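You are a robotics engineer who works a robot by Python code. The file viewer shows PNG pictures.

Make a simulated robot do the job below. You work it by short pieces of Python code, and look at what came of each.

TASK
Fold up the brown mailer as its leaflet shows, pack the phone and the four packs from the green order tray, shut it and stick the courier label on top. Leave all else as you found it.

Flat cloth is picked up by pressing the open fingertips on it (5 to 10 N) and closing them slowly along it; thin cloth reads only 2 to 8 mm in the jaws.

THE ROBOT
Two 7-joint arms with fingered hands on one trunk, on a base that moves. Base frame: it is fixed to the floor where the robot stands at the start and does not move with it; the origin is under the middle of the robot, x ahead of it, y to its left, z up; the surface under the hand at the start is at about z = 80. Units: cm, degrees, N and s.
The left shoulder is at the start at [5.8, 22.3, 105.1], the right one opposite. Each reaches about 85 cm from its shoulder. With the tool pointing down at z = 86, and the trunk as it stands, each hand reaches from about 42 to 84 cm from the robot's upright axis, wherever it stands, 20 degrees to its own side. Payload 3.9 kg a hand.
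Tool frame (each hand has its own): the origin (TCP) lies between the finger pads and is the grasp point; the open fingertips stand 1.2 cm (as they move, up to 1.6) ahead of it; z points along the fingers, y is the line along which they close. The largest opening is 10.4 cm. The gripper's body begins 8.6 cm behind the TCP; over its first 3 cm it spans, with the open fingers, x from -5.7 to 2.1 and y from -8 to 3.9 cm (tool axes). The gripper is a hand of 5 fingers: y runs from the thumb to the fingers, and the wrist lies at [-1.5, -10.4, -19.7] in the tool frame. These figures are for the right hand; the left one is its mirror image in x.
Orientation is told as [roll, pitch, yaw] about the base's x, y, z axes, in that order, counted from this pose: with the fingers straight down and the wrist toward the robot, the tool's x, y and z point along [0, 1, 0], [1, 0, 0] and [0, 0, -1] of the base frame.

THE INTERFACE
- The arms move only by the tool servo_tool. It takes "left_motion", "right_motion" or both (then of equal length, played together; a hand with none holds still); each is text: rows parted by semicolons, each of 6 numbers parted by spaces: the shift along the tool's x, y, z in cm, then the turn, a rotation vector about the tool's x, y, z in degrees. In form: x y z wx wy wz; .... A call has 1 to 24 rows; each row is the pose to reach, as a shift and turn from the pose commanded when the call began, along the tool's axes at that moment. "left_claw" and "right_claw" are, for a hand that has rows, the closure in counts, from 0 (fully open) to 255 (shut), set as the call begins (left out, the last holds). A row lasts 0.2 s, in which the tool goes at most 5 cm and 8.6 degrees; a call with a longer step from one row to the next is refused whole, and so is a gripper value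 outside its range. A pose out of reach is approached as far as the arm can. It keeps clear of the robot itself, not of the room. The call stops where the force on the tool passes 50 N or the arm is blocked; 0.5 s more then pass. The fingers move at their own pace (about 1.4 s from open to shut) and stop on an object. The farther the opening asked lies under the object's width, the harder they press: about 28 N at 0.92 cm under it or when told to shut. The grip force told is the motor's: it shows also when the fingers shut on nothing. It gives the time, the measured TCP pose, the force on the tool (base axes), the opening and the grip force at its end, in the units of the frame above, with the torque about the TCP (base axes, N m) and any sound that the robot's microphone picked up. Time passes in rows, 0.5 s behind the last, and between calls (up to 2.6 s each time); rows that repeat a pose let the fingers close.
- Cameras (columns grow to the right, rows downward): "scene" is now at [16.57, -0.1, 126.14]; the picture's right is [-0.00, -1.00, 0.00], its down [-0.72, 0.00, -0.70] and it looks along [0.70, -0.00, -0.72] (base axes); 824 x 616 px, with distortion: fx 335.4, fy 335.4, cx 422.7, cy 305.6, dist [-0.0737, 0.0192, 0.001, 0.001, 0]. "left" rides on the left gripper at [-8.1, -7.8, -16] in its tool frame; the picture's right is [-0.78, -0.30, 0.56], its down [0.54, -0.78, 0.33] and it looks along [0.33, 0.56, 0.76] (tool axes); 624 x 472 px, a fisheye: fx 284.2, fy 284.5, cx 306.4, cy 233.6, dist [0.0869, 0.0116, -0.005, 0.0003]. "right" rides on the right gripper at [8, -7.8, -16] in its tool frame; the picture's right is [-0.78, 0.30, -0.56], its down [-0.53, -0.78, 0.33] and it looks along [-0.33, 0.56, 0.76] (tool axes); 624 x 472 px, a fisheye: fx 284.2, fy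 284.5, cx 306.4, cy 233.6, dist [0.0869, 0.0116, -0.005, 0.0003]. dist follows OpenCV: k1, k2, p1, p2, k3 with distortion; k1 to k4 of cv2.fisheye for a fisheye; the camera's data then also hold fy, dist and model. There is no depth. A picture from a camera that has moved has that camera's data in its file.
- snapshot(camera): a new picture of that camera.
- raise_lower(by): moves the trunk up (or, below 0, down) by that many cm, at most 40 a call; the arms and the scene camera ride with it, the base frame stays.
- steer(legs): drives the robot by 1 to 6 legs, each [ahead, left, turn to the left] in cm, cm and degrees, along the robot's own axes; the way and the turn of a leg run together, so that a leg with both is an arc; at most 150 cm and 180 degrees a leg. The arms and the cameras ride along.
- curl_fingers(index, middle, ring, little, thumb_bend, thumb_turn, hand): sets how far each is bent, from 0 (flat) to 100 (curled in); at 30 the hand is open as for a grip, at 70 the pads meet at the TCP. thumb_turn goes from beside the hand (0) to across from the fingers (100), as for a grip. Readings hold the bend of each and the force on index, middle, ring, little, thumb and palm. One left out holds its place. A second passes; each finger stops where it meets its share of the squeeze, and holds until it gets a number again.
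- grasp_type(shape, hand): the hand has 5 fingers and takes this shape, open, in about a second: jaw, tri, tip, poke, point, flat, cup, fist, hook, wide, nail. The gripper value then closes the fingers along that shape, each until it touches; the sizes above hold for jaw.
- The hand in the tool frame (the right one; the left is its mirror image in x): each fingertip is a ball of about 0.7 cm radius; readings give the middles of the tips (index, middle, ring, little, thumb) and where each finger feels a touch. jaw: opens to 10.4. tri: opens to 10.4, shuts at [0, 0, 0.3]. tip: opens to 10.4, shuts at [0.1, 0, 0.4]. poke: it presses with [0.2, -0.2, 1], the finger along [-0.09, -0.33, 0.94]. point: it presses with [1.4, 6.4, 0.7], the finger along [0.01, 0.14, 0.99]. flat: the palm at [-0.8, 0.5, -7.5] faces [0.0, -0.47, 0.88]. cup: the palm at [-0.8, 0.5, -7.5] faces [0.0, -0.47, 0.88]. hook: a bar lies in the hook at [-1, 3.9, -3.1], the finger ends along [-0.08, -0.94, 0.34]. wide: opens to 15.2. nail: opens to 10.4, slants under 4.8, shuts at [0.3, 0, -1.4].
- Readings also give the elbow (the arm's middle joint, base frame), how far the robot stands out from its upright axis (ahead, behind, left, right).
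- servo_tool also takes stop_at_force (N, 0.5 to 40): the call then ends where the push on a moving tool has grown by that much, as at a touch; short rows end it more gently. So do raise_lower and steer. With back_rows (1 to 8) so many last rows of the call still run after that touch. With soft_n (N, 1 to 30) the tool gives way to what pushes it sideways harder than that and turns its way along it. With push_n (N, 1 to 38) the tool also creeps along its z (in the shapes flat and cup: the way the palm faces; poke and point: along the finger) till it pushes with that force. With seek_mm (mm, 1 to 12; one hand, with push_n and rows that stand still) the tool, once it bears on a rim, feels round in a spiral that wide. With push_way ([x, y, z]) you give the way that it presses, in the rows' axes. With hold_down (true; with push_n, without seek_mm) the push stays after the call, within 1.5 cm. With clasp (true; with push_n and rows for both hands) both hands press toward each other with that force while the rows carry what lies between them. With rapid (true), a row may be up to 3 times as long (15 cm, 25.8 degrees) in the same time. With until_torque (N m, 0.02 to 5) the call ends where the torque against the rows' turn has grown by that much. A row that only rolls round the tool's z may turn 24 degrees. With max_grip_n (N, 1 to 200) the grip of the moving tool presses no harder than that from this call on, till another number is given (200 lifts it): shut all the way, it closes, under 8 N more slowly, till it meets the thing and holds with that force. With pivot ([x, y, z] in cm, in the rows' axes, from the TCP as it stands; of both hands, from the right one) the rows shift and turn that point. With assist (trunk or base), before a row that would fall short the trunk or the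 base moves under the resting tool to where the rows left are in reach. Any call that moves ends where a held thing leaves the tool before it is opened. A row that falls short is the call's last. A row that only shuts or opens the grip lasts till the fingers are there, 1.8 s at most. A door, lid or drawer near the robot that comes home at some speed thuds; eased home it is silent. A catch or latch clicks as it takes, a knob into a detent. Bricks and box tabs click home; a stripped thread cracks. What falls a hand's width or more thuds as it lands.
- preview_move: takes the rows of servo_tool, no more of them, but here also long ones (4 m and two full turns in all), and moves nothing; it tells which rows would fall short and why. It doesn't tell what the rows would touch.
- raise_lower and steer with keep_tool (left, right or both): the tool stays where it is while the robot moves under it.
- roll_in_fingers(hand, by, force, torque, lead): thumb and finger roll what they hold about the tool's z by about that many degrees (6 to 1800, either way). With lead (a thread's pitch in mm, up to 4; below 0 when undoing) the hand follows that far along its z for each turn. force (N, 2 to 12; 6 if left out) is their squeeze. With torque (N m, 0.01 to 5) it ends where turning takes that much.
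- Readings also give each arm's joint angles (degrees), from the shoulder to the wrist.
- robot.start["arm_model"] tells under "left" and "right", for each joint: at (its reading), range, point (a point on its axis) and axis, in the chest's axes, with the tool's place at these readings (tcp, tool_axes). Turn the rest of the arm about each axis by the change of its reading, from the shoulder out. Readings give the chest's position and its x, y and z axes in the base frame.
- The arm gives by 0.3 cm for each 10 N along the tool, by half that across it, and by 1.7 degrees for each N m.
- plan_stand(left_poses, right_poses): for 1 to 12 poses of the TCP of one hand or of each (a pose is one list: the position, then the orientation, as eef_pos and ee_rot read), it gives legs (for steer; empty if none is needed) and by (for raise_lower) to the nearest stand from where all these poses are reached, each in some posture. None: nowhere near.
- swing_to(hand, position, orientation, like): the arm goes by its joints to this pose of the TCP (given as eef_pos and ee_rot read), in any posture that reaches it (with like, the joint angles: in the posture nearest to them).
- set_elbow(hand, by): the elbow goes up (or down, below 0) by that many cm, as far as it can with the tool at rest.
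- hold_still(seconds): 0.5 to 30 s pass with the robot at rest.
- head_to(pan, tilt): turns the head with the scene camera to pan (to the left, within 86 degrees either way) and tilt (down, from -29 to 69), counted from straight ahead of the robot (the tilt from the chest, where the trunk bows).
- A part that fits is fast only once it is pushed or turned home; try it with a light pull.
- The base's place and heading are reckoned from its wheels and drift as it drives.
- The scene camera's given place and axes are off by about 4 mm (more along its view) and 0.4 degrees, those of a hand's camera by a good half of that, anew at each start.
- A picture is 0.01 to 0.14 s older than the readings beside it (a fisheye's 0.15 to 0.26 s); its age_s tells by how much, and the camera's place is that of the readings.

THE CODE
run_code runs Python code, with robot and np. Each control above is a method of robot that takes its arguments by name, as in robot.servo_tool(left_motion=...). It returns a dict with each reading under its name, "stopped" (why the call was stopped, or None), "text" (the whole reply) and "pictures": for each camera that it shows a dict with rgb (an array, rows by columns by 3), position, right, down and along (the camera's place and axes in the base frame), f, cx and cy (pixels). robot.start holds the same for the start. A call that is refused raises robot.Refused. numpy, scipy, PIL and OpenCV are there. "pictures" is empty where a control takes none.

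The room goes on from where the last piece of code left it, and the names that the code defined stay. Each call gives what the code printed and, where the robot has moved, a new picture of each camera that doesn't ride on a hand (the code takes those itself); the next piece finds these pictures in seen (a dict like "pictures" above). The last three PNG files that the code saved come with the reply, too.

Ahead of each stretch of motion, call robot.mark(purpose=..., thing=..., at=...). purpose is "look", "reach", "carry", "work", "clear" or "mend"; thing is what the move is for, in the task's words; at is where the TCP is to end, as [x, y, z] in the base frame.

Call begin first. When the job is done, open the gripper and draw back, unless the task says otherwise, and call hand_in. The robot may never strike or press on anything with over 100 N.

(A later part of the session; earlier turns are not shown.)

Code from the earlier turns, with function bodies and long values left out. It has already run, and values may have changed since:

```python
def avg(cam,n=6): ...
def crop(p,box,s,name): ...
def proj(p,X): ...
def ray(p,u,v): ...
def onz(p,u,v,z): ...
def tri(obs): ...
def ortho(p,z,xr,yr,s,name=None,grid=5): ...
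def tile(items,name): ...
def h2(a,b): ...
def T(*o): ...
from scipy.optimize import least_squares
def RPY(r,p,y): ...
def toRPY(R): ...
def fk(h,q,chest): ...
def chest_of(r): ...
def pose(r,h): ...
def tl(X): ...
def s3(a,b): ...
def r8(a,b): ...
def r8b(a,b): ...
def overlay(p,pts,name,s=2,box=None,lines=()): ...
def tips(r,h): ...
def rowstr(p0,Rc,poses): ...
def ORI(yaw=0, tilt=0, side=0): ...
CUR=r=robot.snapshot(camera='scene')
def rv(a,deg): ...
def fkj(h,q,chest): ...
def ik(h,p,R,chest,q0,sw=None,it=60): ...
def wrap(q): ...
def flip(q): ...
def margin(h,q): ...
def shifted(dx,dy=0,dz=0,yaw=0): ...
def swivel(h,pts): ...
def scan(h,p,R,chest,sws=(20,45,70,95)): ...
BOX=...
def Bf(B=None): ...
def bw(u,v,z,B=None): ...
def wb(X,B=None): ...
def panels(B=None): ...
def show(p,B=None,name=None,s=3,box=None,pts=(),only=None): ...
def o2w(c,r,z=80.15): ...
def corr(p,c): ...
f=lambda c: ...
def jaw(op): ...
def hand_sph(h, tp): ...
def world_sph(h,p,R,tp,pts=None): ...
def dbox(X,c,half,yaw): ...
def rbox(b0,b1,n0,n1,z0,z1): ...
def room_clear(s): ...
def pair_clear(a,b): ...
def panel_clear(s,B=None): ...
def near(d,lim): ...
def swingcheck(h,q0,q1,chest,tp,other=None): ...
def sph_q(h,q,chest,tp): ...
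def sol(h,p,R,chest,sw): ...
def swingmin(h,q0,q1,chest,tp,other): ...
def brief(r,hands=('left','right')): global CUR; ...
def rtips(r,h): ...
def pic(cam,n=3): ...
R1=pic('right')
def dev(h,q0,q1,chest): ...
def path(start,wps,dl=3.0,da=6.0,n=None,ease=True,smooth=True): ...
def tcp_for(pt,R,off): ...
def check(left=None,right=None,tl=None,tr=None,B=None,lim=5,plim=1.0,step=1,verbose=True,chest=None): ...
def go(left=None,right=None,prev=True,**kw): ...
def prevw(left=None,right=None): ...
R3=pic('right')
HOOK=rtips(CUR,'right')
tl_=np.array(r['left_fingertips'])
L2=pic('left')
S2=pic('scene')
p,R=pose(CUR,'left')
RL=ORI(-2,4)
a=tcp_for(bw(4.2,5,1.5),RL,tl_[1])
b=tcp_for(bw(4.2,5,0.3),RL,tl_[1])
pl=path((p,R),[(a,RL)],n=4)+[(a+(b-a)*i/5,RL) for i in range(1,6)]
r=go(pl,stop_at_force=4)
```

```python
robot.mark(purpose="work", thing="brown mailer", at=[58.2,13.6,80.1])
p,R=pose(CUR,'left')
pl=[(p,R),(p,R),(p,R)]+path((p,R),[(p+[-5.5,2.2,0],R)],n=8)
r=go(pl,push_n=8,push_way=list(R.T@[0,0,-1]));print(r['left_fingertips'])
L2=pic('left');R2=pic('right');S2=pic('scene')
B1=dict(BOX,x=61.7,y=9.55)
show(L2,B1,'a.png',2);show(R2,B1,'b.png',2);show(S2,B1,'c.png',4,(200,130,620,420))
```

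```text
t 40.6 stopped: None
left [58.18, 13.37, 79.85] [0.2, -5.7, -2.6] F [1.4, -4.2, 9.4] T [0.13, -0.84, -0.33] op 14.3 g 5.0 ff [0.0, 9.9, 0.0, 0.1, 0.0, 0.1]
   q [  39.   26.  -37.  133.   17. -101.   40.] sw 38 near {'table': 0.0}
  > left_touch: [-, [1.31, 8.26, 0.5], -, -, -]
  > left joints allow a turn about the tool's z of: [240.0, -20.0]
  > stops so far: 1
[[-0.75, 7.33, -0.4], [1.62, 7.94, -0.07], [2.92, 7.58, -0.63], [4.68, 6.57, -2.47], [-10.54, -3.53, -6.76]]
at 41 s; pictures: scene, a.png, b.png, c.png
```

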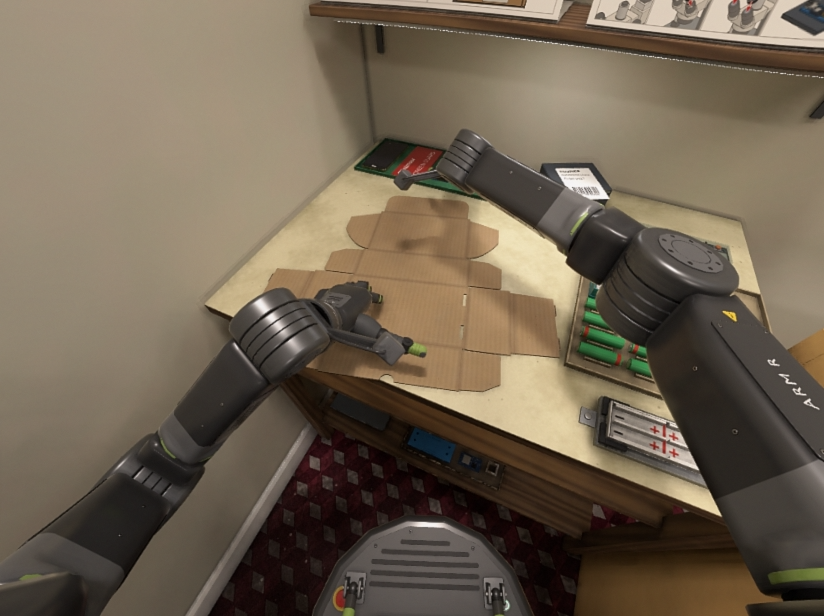

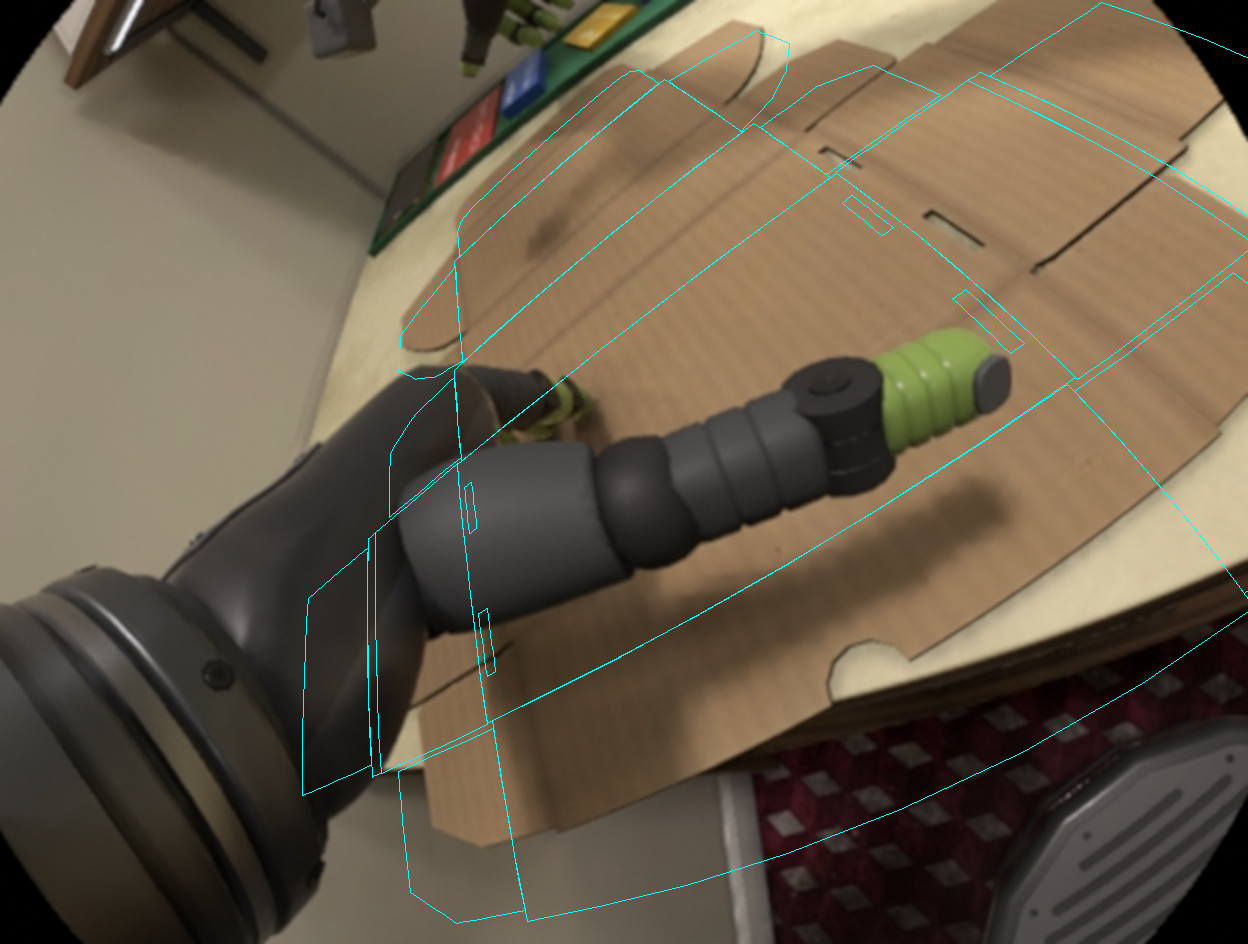

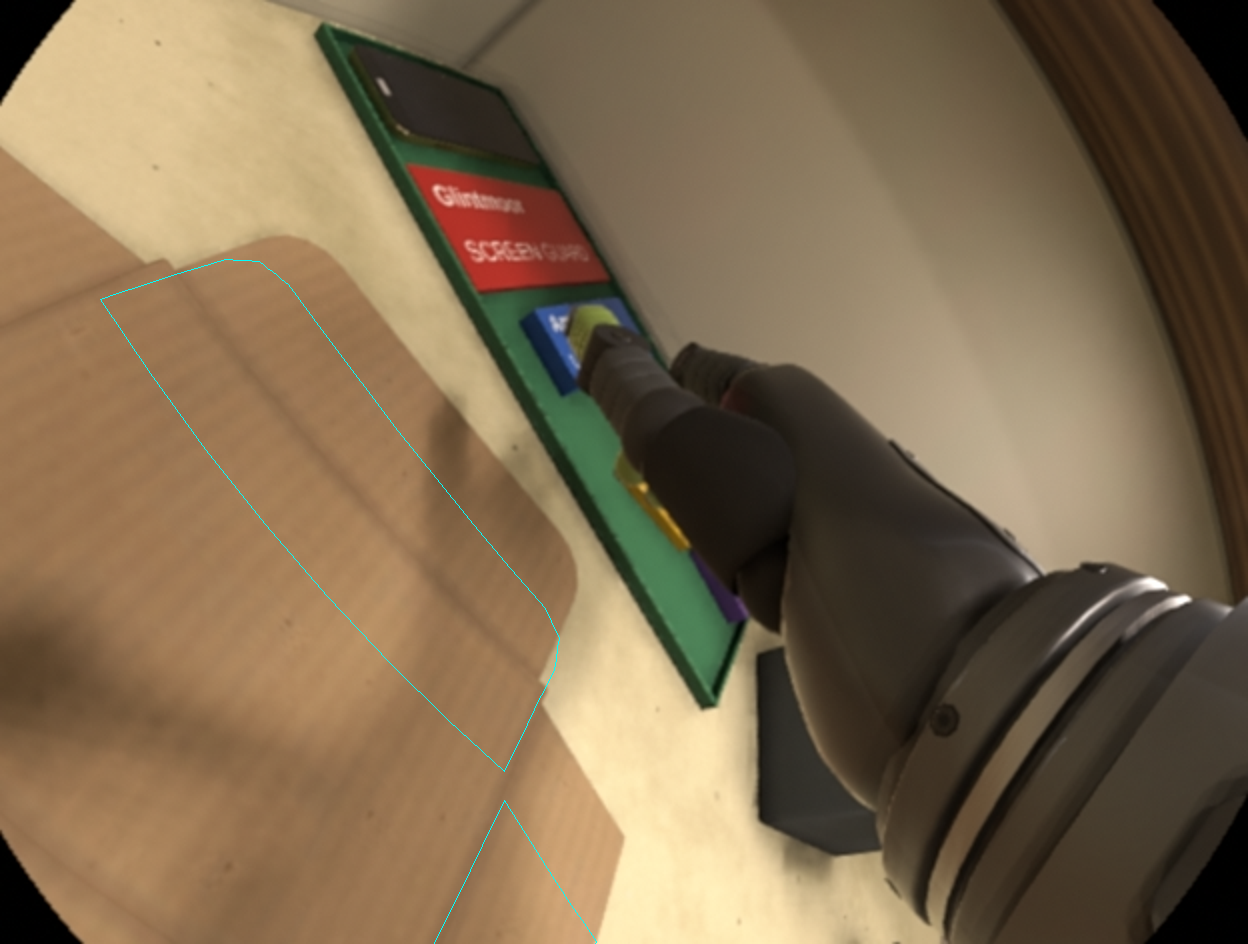

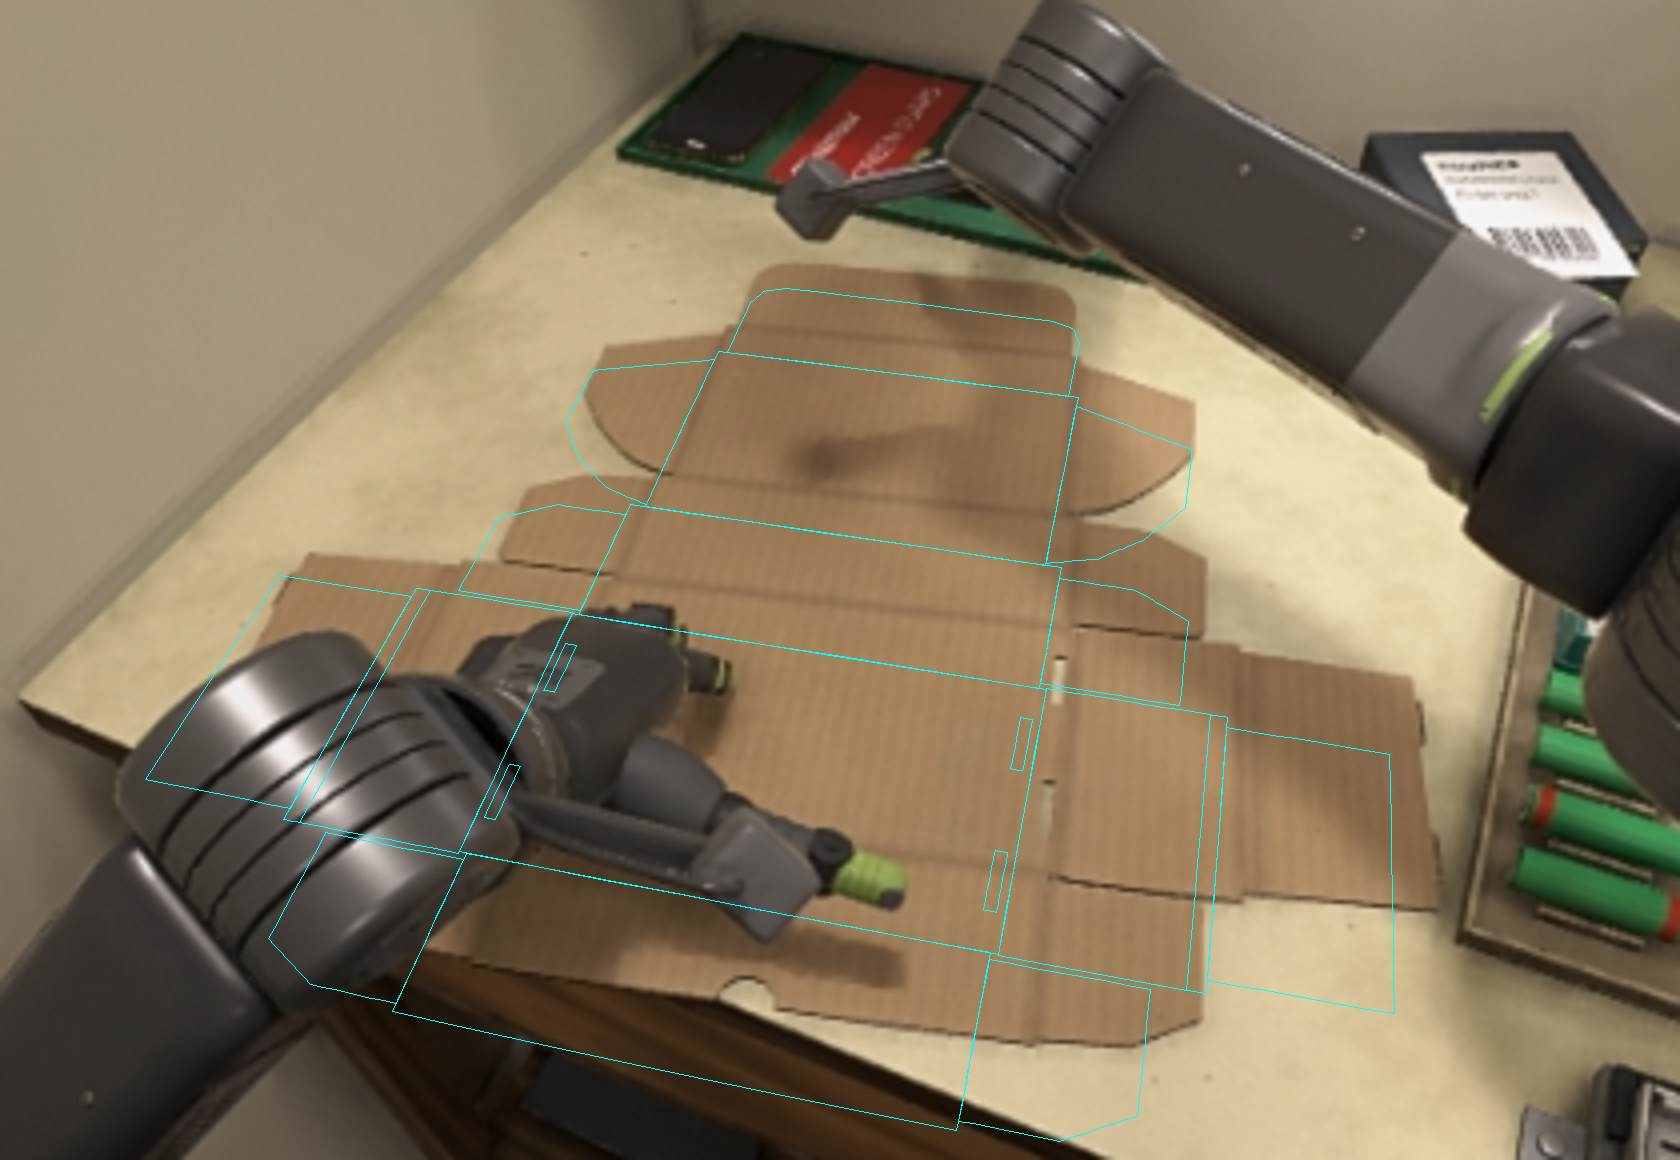

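```python
def px(a,b,s,box): return np.array([a/s+box[0]-.5,b/s+box[1]-.5])
def fit(obs,keys,B=None,prior=None):
    # obs: (picture, uv, panel, index or list of indices to average)
    B=dict(B or BOX)
    def f(v):
        Bn=dict(B,**dict(zip(keys,v)));P=panels(Bn)
        res=[proj(p,P[k][np.atleast_1d(i)].mean(0))[0]-uv for p,uv,k,i in obs]
        return np.r_[np.concatenate(res),[(v[j]-B[k])*(prior or 0.01) for j,k in enumerate(keys)]]
    s=least_squares(f,[B[k] for k in keys]);Bn=dict(B,**{k:round(float(v),2) for k,v in zip(keys,s.x)})
    print({k:Bn[k] for k in keys},'res',s.fun[:2*len(obs)].reshape(-1,2).round(1).tolist());return Bn
bx=(200,130);A4=[0,1,2,3]
obs=[(S2,px(a,b,4,bx),k,i) for a,b,k,i in [(1060,680,'slotR1',A4),(1048,808,'slotR-1',A4),(1411,678,'iR',2),(1435,909,'iR',3),(1203,1020,'efR',2),(1195,403,'wingR',4),(606,347,'wingL',4),(311,555,'iL',2)]]
BOX=fit(obs,['x','y','yaw'],B1)
print(wb(tips(CUR,'left')).round(1))
show(L2,BOX,'a.png',2);show(R2,BOX,'b.png',2)
```

```text
{'x': 64.71, 'y': 8.12, 'yaw': 1.15} res [[-0.1, 0.2], [-0.1, 0.4], [-0.5, -0.9], [0.1, 0.9], [0.1, -0.0], [-0.0, -0.8], [0.0, -0.0], [0.7, 0.2]]
[[  0.8   4.2   1. ]
 [  1.6   6.5   0.7]
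 [  1.2   7.8   1.2]
 [  0.2   9.6   3. ]
 [-11.3  -4.9   6.2]]
at 41 s; pictures: a.png, b.png
```

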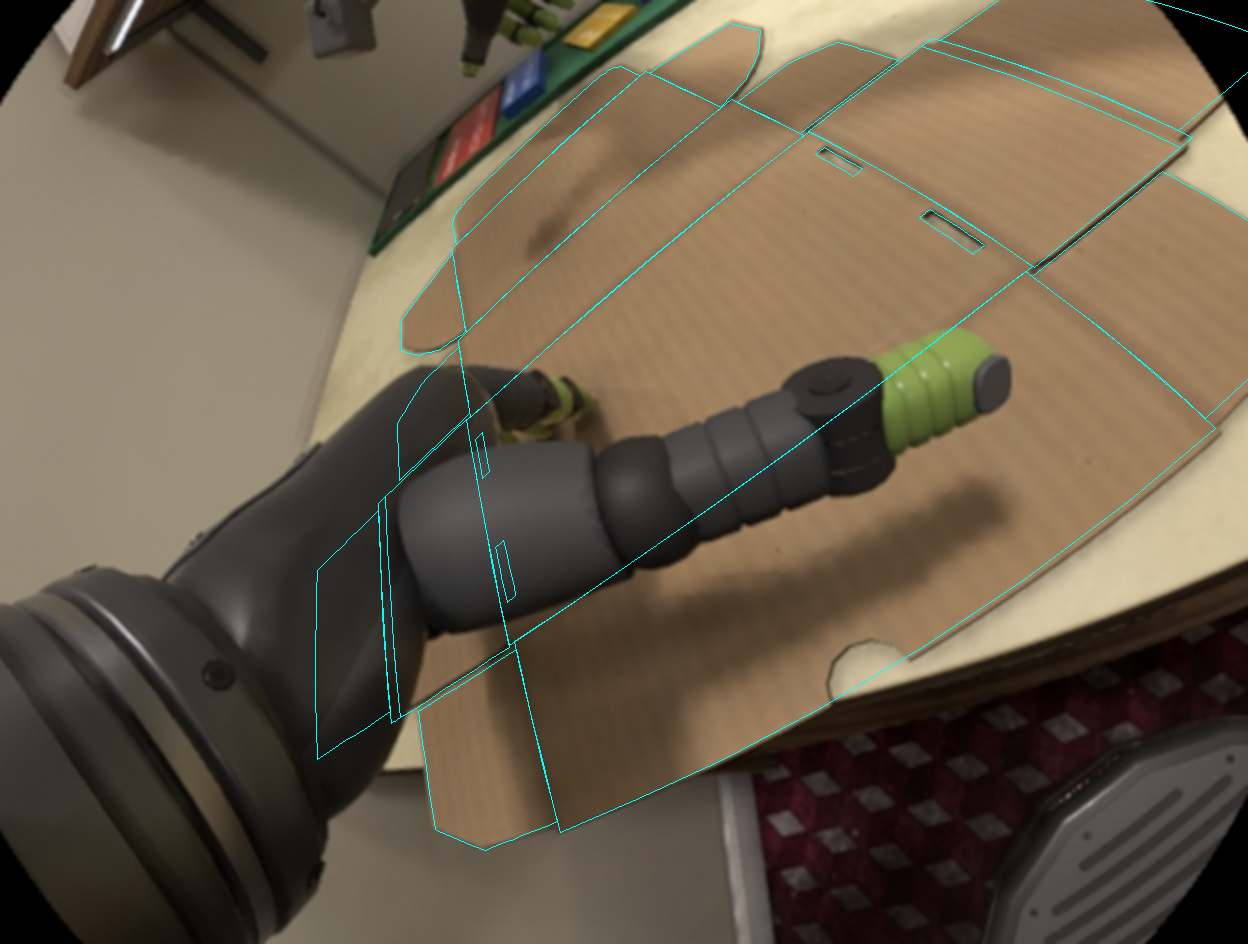

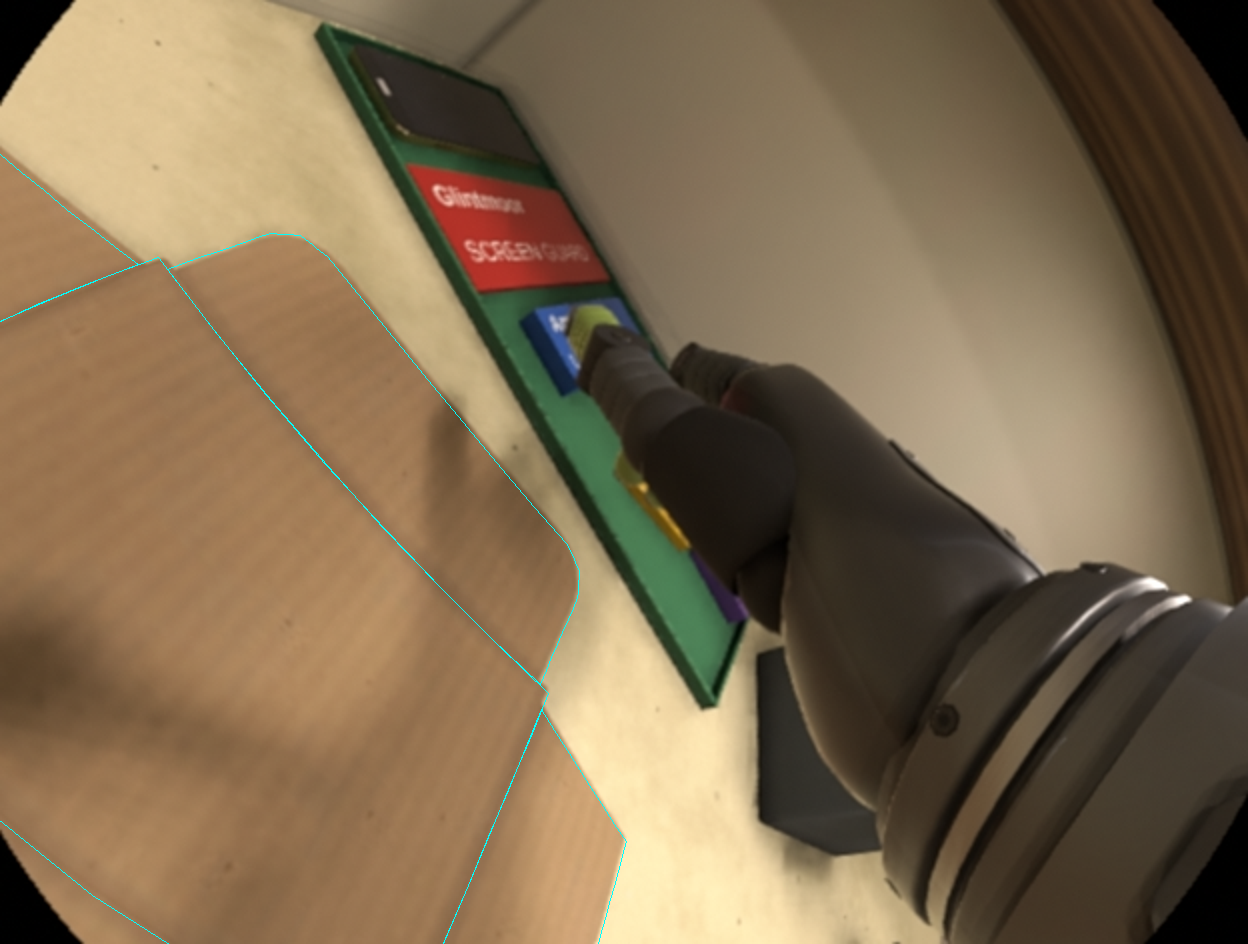

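```python
robot.mark(purpose="work", thing="brown mailer", at=CUR['left_eef_pos'])
p,R=pose(CUR,'left');R2_=rv([1,0,0],6)@R
piv=tips(CUR,'left')[1];off=R.T@(piv-p);p2=tcp_for(piv+[0,-0.4,0],R2_,off)
print(((tl_-tl_[1])@R2_.T).round(2)[:3])
r=go(path((p,R),[(p2,R2_)],n=3)+[(p2,R2_)]*3,push_n=13,push_way=list(R.T@[0,0,-1]),hold_down=True)
for v in (-3,-5,-7):
  for tlt in (15,20):
    Rh=ORI(15,tlt,-13);print(v,tlt);prevw(None,[(tcp_for(bw(33.7,v,0.8),Rh,HOOK[0]),Rh)])
```

```text
[[-0.61 -1.85  0.06]
 [ 0.    0.    0.  ]
 [-0.22  1.76  0.71]]
t 42.4 stopped: None
left [58.28, 13.35, 79.58] [6.0, -5.8, -2.2] F [-2.8, 2.4, 11.2] T [0.07, -0.95, 0.18] op 14.29 g 5.8 ff [0.0, 11.3, 0.0, 0.0, 0.1, 0.0]
   q [  42.   24.  -42.  132.   12. -105.   39.] sw 39 near {'table': 0.0}
  > left_mean force: [-1.73, 2.52, 11.94]
  > left_touch: [-, [0.83, 8.5, 0.28], -, -, -]
  > right_mean force: [-0.09, -0.04, 0.0]
  > left joints allow a turn about the tool's z of: [240.0, -10.0]
  > stops so far: 1
-3 15
right hand would fall short: row 1 (row 1: the arm is stretched; short by 0.8 cm and 0.0 degrees; the last pose is in reach with the trunk moved by -10.0 cm; with assist the robot looks for a place from which the rows are in reach)
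right fingertips at the last pose, as now bent (base frame): [[98.5, 5.5, 80.8], [99.3, 3.7, 80.7], [99.0, 1.9, 81.4], [97.9, 0.3, 82.9], [98.2, 10.2, 82.6]]
-3 20
every row is in reach
right fingertips at the last pose, as now bent (base frame): [[98.5, 5.6, 80.8], [99.3, 3.7, 80.8], [99.0, 1.9, 81.4], [97.7, 0.2, 82.8], [98.1, 10.2, 82.7]]
-5 15
every row is in reach
right fingertips at the last pose, as now bent (base frame): [[98.5, 3.5, 80.8], [99.3, 1.7, 80.7], [99.1, -0.1, 81.5], [97.9, -1.7, 82.9], [98.2, 8.2, 82.6]]
-5 20
every row is in reach
right fingertips at the last pose, as now bent (base frame): [[98.5, 3.5, 80.8], [99.3, 1.7, 80.7], [99.0, -0.1, 81.4], [97.7, -1.8, 82.8], [98.1, 8.2, 82.7]]
-7 15
every row is in reach
right fingertips at the last pose, as now bent (base frame): [[98.5, 1.6, 80.8], [99.4, -0.3, 80.7], [99.1, -2.1, 81.4], [98.0, -3.7, 82.9], [98.3, 6.2, 82.6]]
-7 20
every row is in reach
right fingertips at the last pose, as now bent (base frame): [[98.5, 1.6, 80.8], [99.4, -0.3, 80.7], [99.0, -2.1, 81.4], [97.8, -3.8, 82.8], [98.1, 6.2, 82.7]]
at 42 s; pictures: scene
```

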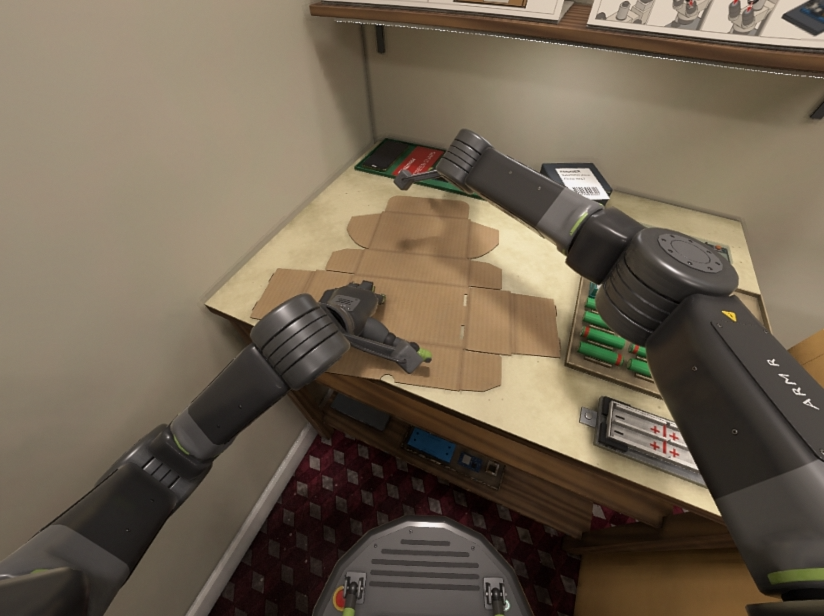

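```python
R4=pic('right')
crop(R3,(60,80,280,300),6,'a.png');crop(R4,(140,0,400,370),4,'b.png')
TRAYPICS=dict(R3=R3,R4=R4,R1=R1,L2=L2)
```

```text
at 42 s; pictures: a.png, b.png
```

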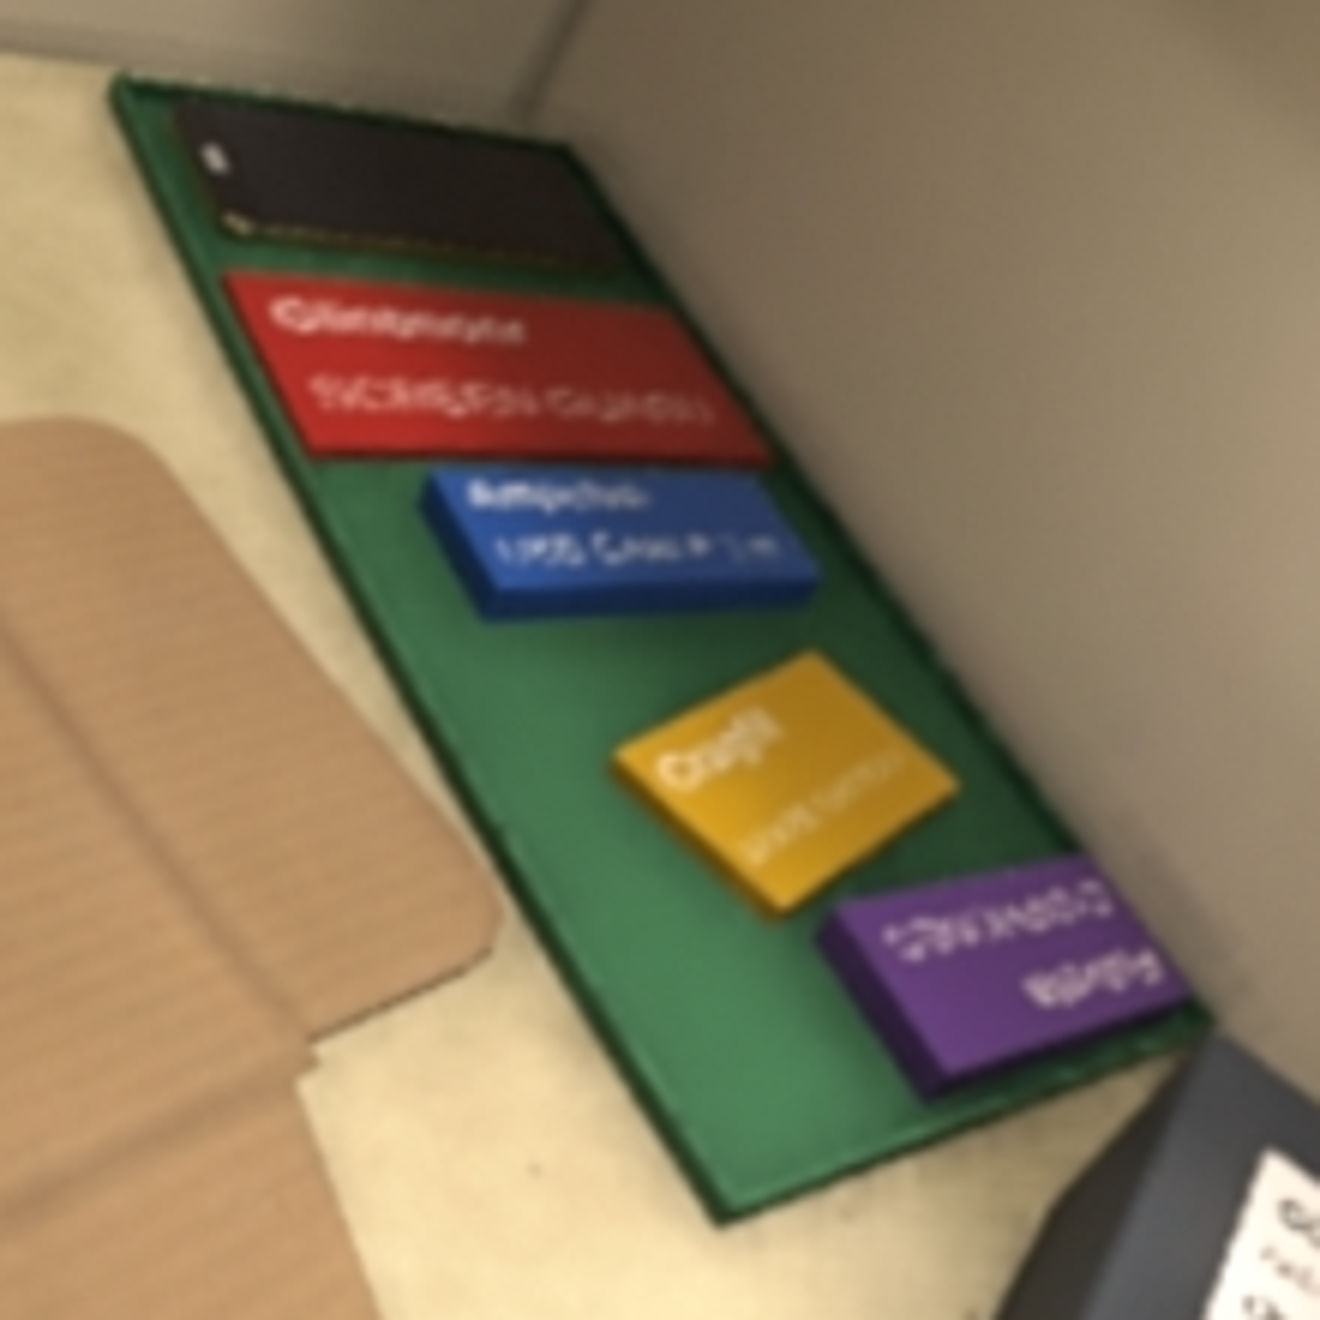

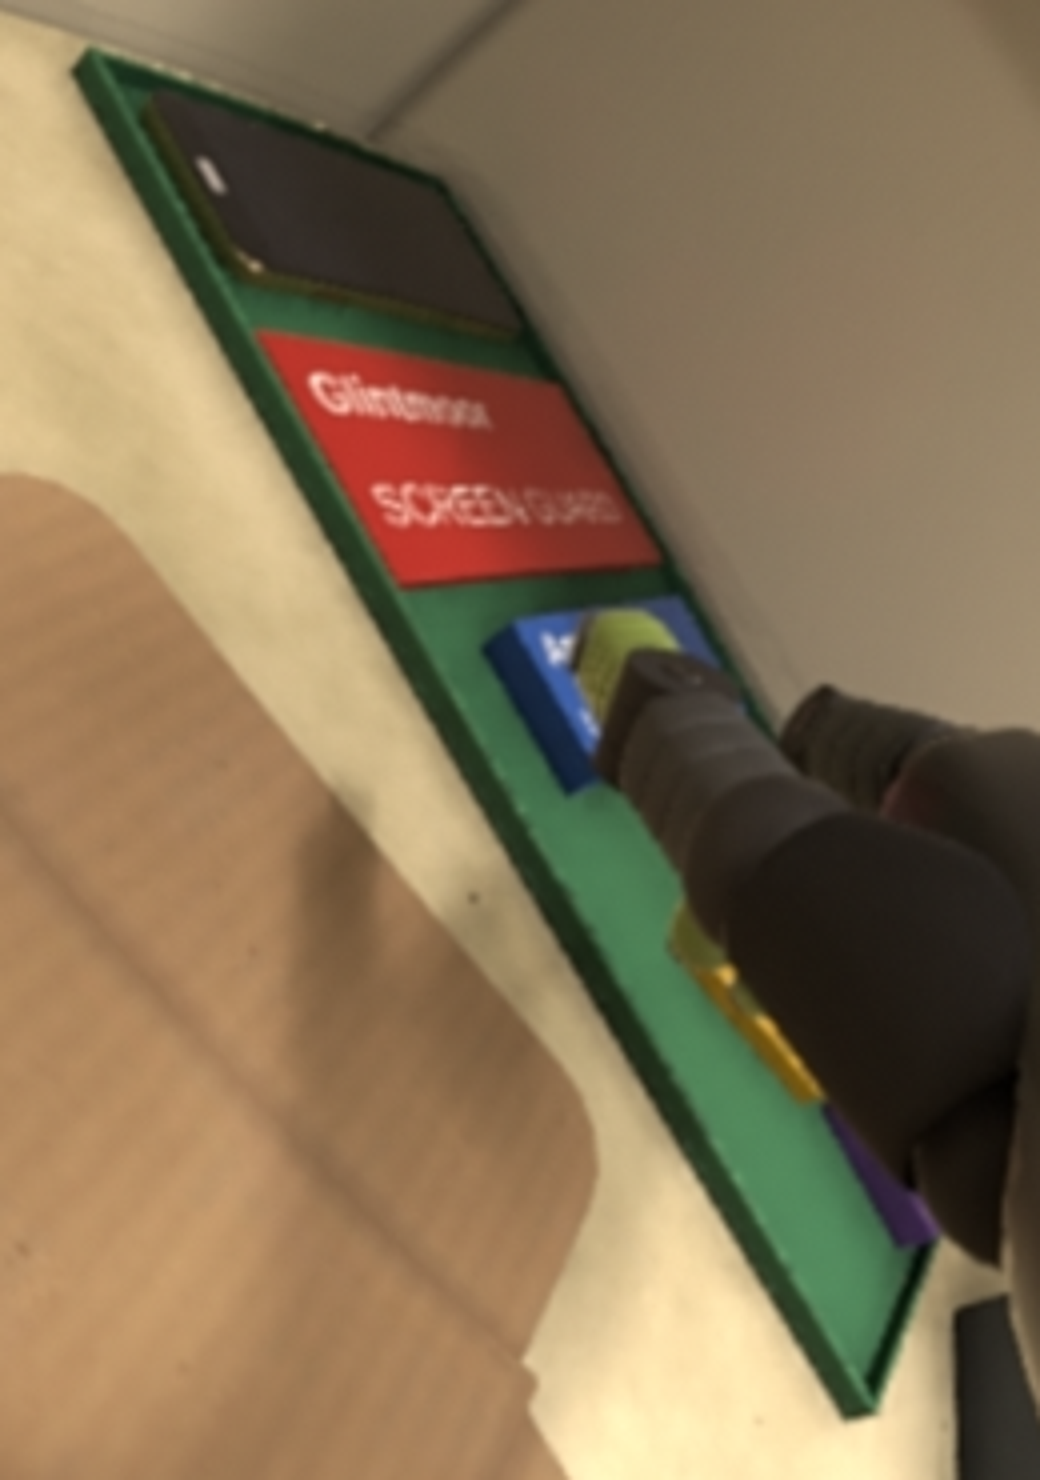

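```python
def T2(a,b): 
    X,res=tri([(R3,*px(*a,6,(60,80))),(R4,*px(*b,4,(140,0)))]);return X.round(2),res
for n,a,b in [('NLtop',(120,72),(92,48)),('NLbot',(108,95),(73,68)),('NRtop',(730,1218),(874,1410)),('NRbot',(718,1226),(843,1418)),('FLtop',(568,143),(444,178)),('redNL',(226,275),(258,330)),('redNR',(315,453),(402,584)),('redFL',(668,308),(560,387)),('redFR',(775,460),(664,563)),('blueNLtop',(435,470),(517,618)),('blueNLbot',(420,510),(483,648)),('blueNRbot',(483,622),(570,796)),('blueFL',(757,477),(680,595)),('notch',(215,158),(210,175)),('speck',(535,1168),(759,1421)),('yelNR',(783,908),(824,1098))]:
    print(n,*T2(a,b))
print('edge',[wb(onz(R4,*px(a,b,4,(140,0)),80.25)).round(2) for a,b in [(200,625),(330,780),(440,915),(540,1040)]])
print('rim foot',[onz(R4,*px(a,b,4,(140,0)),80.0).round(2) for a,b in [(73,68),(400,690),(560,945),(843,1418)]])
```

```text
NLtop [107.    29.48  81.1 ] [0.09 0.09]
NLbot [106.78  29.43  80.36] [0.06 0.06]
NRtop [ 97.07 -10.62  80.72] [0.16 0.16]
NRbot [ 97.08 -10.5   79.97] [0.01 0.01]
FLtop [123.04  25.27  81.2 ] [0.05 0.05]
redNL [105.17  19.52  80.81] [0.01 0.01]
redNR [103.37  12.07  80.75] [0.03 0.03]
redFL [119.99  15.68  81.04] [0.11 0.11]
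redFR [118.5    8.32  80.8 ] [0.04 0.04]
blueNLtop [105.34   9.78  81.64] [0.01 0.01]
blueNLbot [105.29   9.69  80.36] [0.02 0.02]
blueNRbot [104.07   5.44  80.5 ] [0.01 0.01]
blueFL [116.05   7.21  81.49] [0.02 0.02]
notch [107.58  24.51  81.23] [0.07 0.07]
speck [94.74 -7.31 80.03] [0. 0.]
yelNR [104.15  -5.54  81.11] [0.01 0.01]
edge [array([32.7 ,  4.71,  0.25]), array([32.8 ,  0.72,  0.25]), array([32.74, -2.82,  0.25]), array([32.59, -6.25,  0.25])]
rim foot [array([107.32,  29.81,  80.  ]), array([101.74,  10.1 ,  80.  ]), array([100.47,   3.22,  80.  ]), array([ 97.03, -10.45,  80.  ])]
at 42 s; pictures: none, as the robot has not moved
```

```python
Rh=ORI(7,21,-13);print(((HOOK-HOOK[0])@Rh.T).round(2))
a=tcp_for(bw(33.75,-2.5,1.9),Rh,HOOK[0]);b=tcp_for(bw(33.75,-2.5,0.3),Rh,HOOK[0])
robot.mark(purpose="reach", thing="brown mailer lid", at=list(b))
pr_=path(pose(CUR,'right'),[(a,Rh)],n=5)
prevw(None,pr_+[(b,Rh)])
r=go(None,pr_);print(wb(tips(r,'right')).round(2))
```

```text
[[ 0.    0.    0.  ]
 [ 0.65 -1.93  0.03]
 [ 0.18 -3.61  0.53]
 [-1.18 -5.33  1.82]
 [ 0.19  4.69  2.09]]
right hand would fall short: row 5, 6 (row 5: the arm is stretched; short by 1.0 cm and 2.0 degrees; the last pose is in reach with the trunk moved by -10.0 cm; with assist the robot looks for a place from which the rows are in reach)
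right fingertips at the last pose, as now bent (base frame): [[98.5, 6.1, 80.3], [99.1, 4.1, 80.3], [98.5, 2.4, 80.9], [97.0, 0.9, 82.2], [98.7, 10.7, 82.2]]
PREVIEW right hand would fall short: row 5 (row 5: the arm is stretched; short by 1.0 cm and 2.0 degrees; the last pose is in reach with the trunk moved by -10.0 cm; with assist the robot looks for a place from which the rows are in reach)
right fingertips at the last pose, as now bent (base frame): [[98.5, 6.1, 81.9], [99.1, 4.1, 81.9], [98.5, 2.4, 82.5], [97.0, 0.9, 83.8], [98.7, 10.7, 83.8]]
Traceback (most recent call last):
  File "code33", line 7, in <module>
    r=go(None,pr_);print(wb(tips(r,'right')).round(2))
  File "code21", line 35, in go
    if 'short' in t: print('PREVIEW',t);raise RuntimeError('falls short')
                                        ^^^^^^^^^^^^^^^^^^^^^^^^^^^^^^^^^
RuntimeError: falls short
at 42 s; pictures: scene
```

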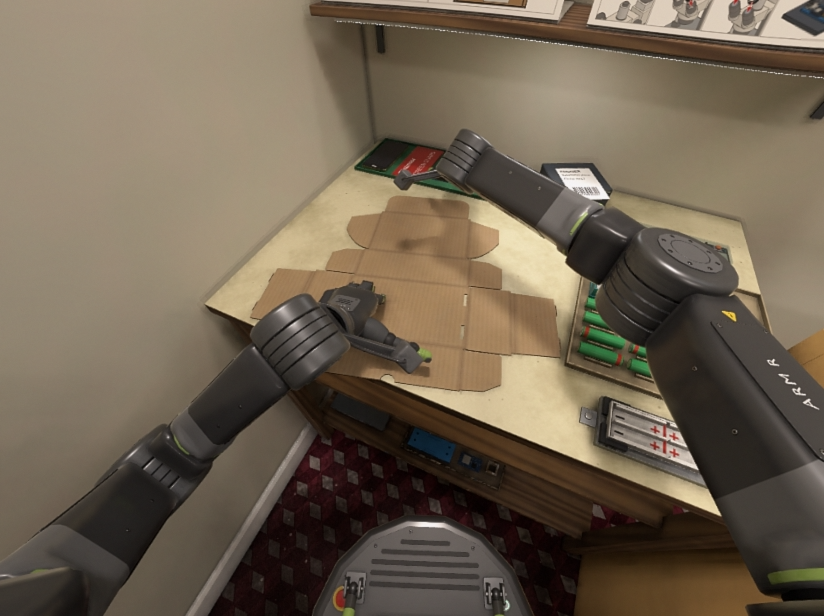

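```python
Rh=ORI(15,22,-17);print(((HOOK-HOOK[0])@Rh.T).round(2))
a=tcp_for(bw(33.6,-3,1.9),Rh,HOOK[0]);b=tcp_for(bw(33.6,-3,0.3),Rh,HOOK[0])
pr_=path(pose(CUR,'right'),[(a,Rh)],n=5)
prevw(None,pr_+[(b,Rh)])
r=go(None,pr_);print(wb(tips(r,'right')).round(2))
R5=pic('right');show(R5,BOX,'a.png',4,(180,120,480,370),tips(CUR,'right'))
```

```text
[[ 0.    0.    0.  ]
 [ 0.86 -1.84  0.17]
 [ 0.57 -3.52  0.76]
 [-0.63 -5.31  2.11]
 [-0.41  4.79  1.8 ]]
every row is in reach
right fingertips at the last pose, as now bent (base frame): [[98.4, 5.6, 80.3], [99.2, 3.7, 80.4], [98.8, 2.0, 81.1], [97.4, 0.4, 82.5], [98.0, 10.3, 81.9]]
t 44.8 stopped: None
right [96.04, 3.72, 79.42] [-16.8, -22.2, 14.7] F [-0.1, 0.9, -0.3] T [0.02, -0.01, 0.01] op 4.01 g 0.0 ff [0.0, 0.0, 0.0, 0.1, 0.0, 0.0]
   q [ 88.  -9. -85.  22.  23. -42.  51.] sw 81 near {'table': 1.3}
  > left_touch: [-, [0.8, 8.49, 0.33], -, -, -]
  > right joints allow a turn about the tool's z of: [10.0, -20.0]
  > stops so far: 1
[[33.55 -3.18  1.95]
 [34.29 -5.08  2.07]
 [33.84 -6.82  2.72]
 [32.41 -8.39  4.07]
 [33.24  1.52  3.6 ]]
at 45 s; pictures: scene, a.png
```

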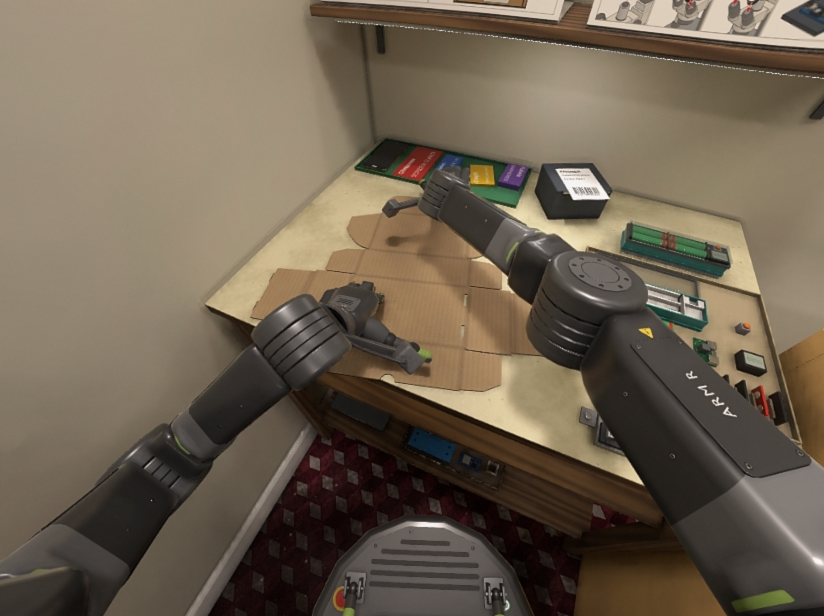

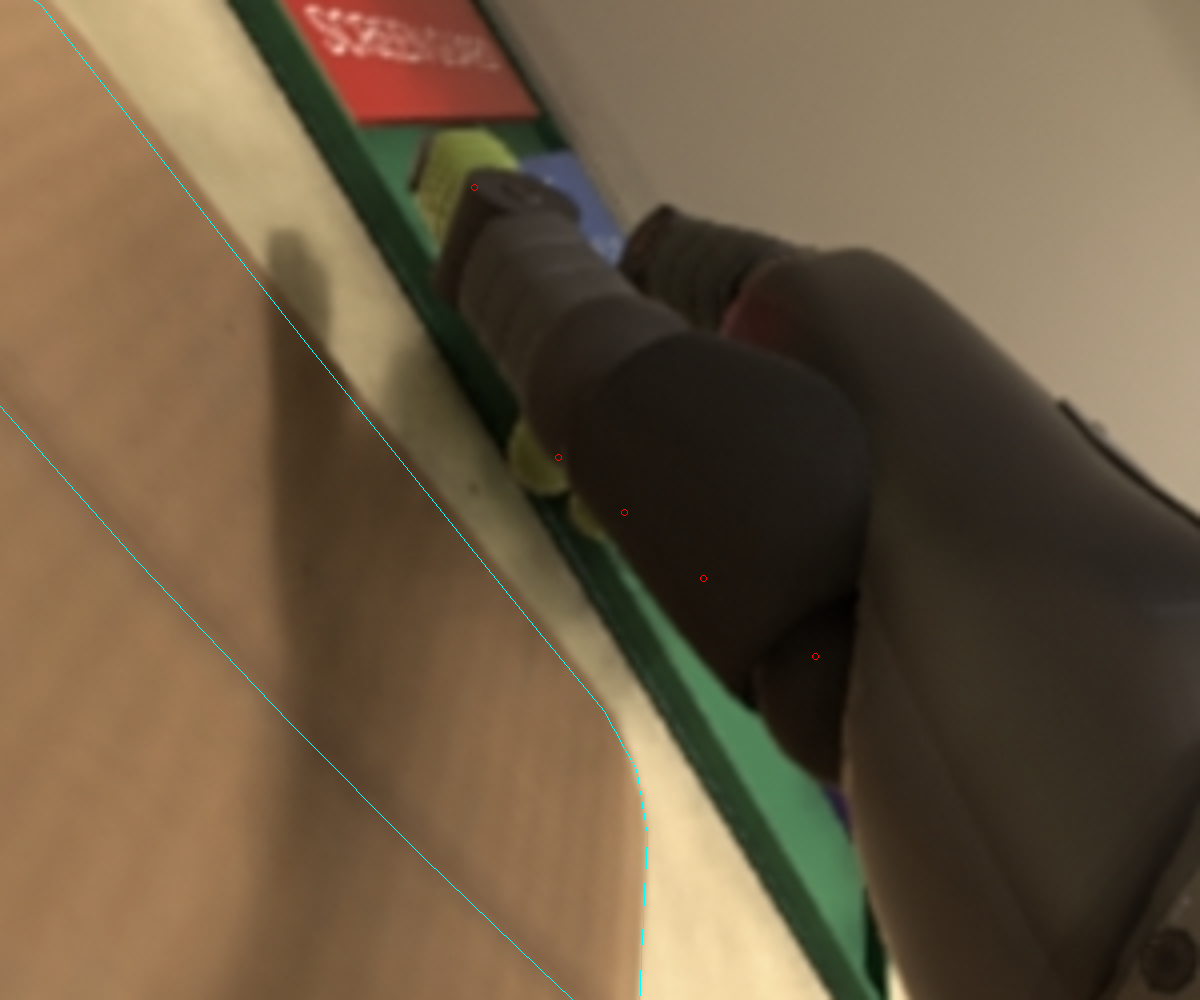

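```python
robot.mark(purpose="work", thing="brown mailer lid", at=list(b))
p,R=pose(CUR,'right')
r=go(None,[(p+[0,0,-0.2*i],R) for i in range(1,9)],stop_at_force=2.5);print(r['right_fingertips'],wb(tips(r,'right')).round(2))
R5=pic('right');show(R5,BOX,'a.png',4,(180,120,480,370),tips(CUR,'right'))
```

```text
t 47.1 stopped: stopped in row 8 (right hand): the force on the tool changed by as much as was asked; the commanded pose now lies on the row's line, as far along as the tool got
right [96.24, 3.67, 78.36] [-16.8, -22.2, 14.7] F [-0.1, -0.6, 2.4] T [0.07, -0.09, -0.01] op 4.01 g 0.1 ff [2.8, 0.1, 0.0, 0.0, 0.1, 0.0]
   q [ 87. -11. -85.  18.  23. -39.  51.] sw 81 near {'table': 0.1}
  > left_touch: [-, [0.72, 8.5, 0.24], -, -, -]
  > right_touch: [[1.22, 2.95, -0.82], -, -, -, -]
  > right joints allow a turn about the tool's z of: [0.0, -20.0]
  > stops so far: 1
  > stopped in row 8 (right hand): the force on the tool changed by as much as was asked; the commanded pose now lies on the row's line, as far along as the tool got
[[0.83, 3.33, -1.55], [-0.96, 3.74, -1.04], [-2.9, 3.2, -1.48], [-4.6, 2.09, -2.97], [4.91, 4.8, -4.15]] [[33.68 -3.26  0.77]
 [34.48 -4.98  0.95]
 [34.04 -6.87  1.66]
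 [32.61 -8.44  3.01]
 [33.43  1.47  2.54]]
at 47 s; pictures: scene, a.png
```

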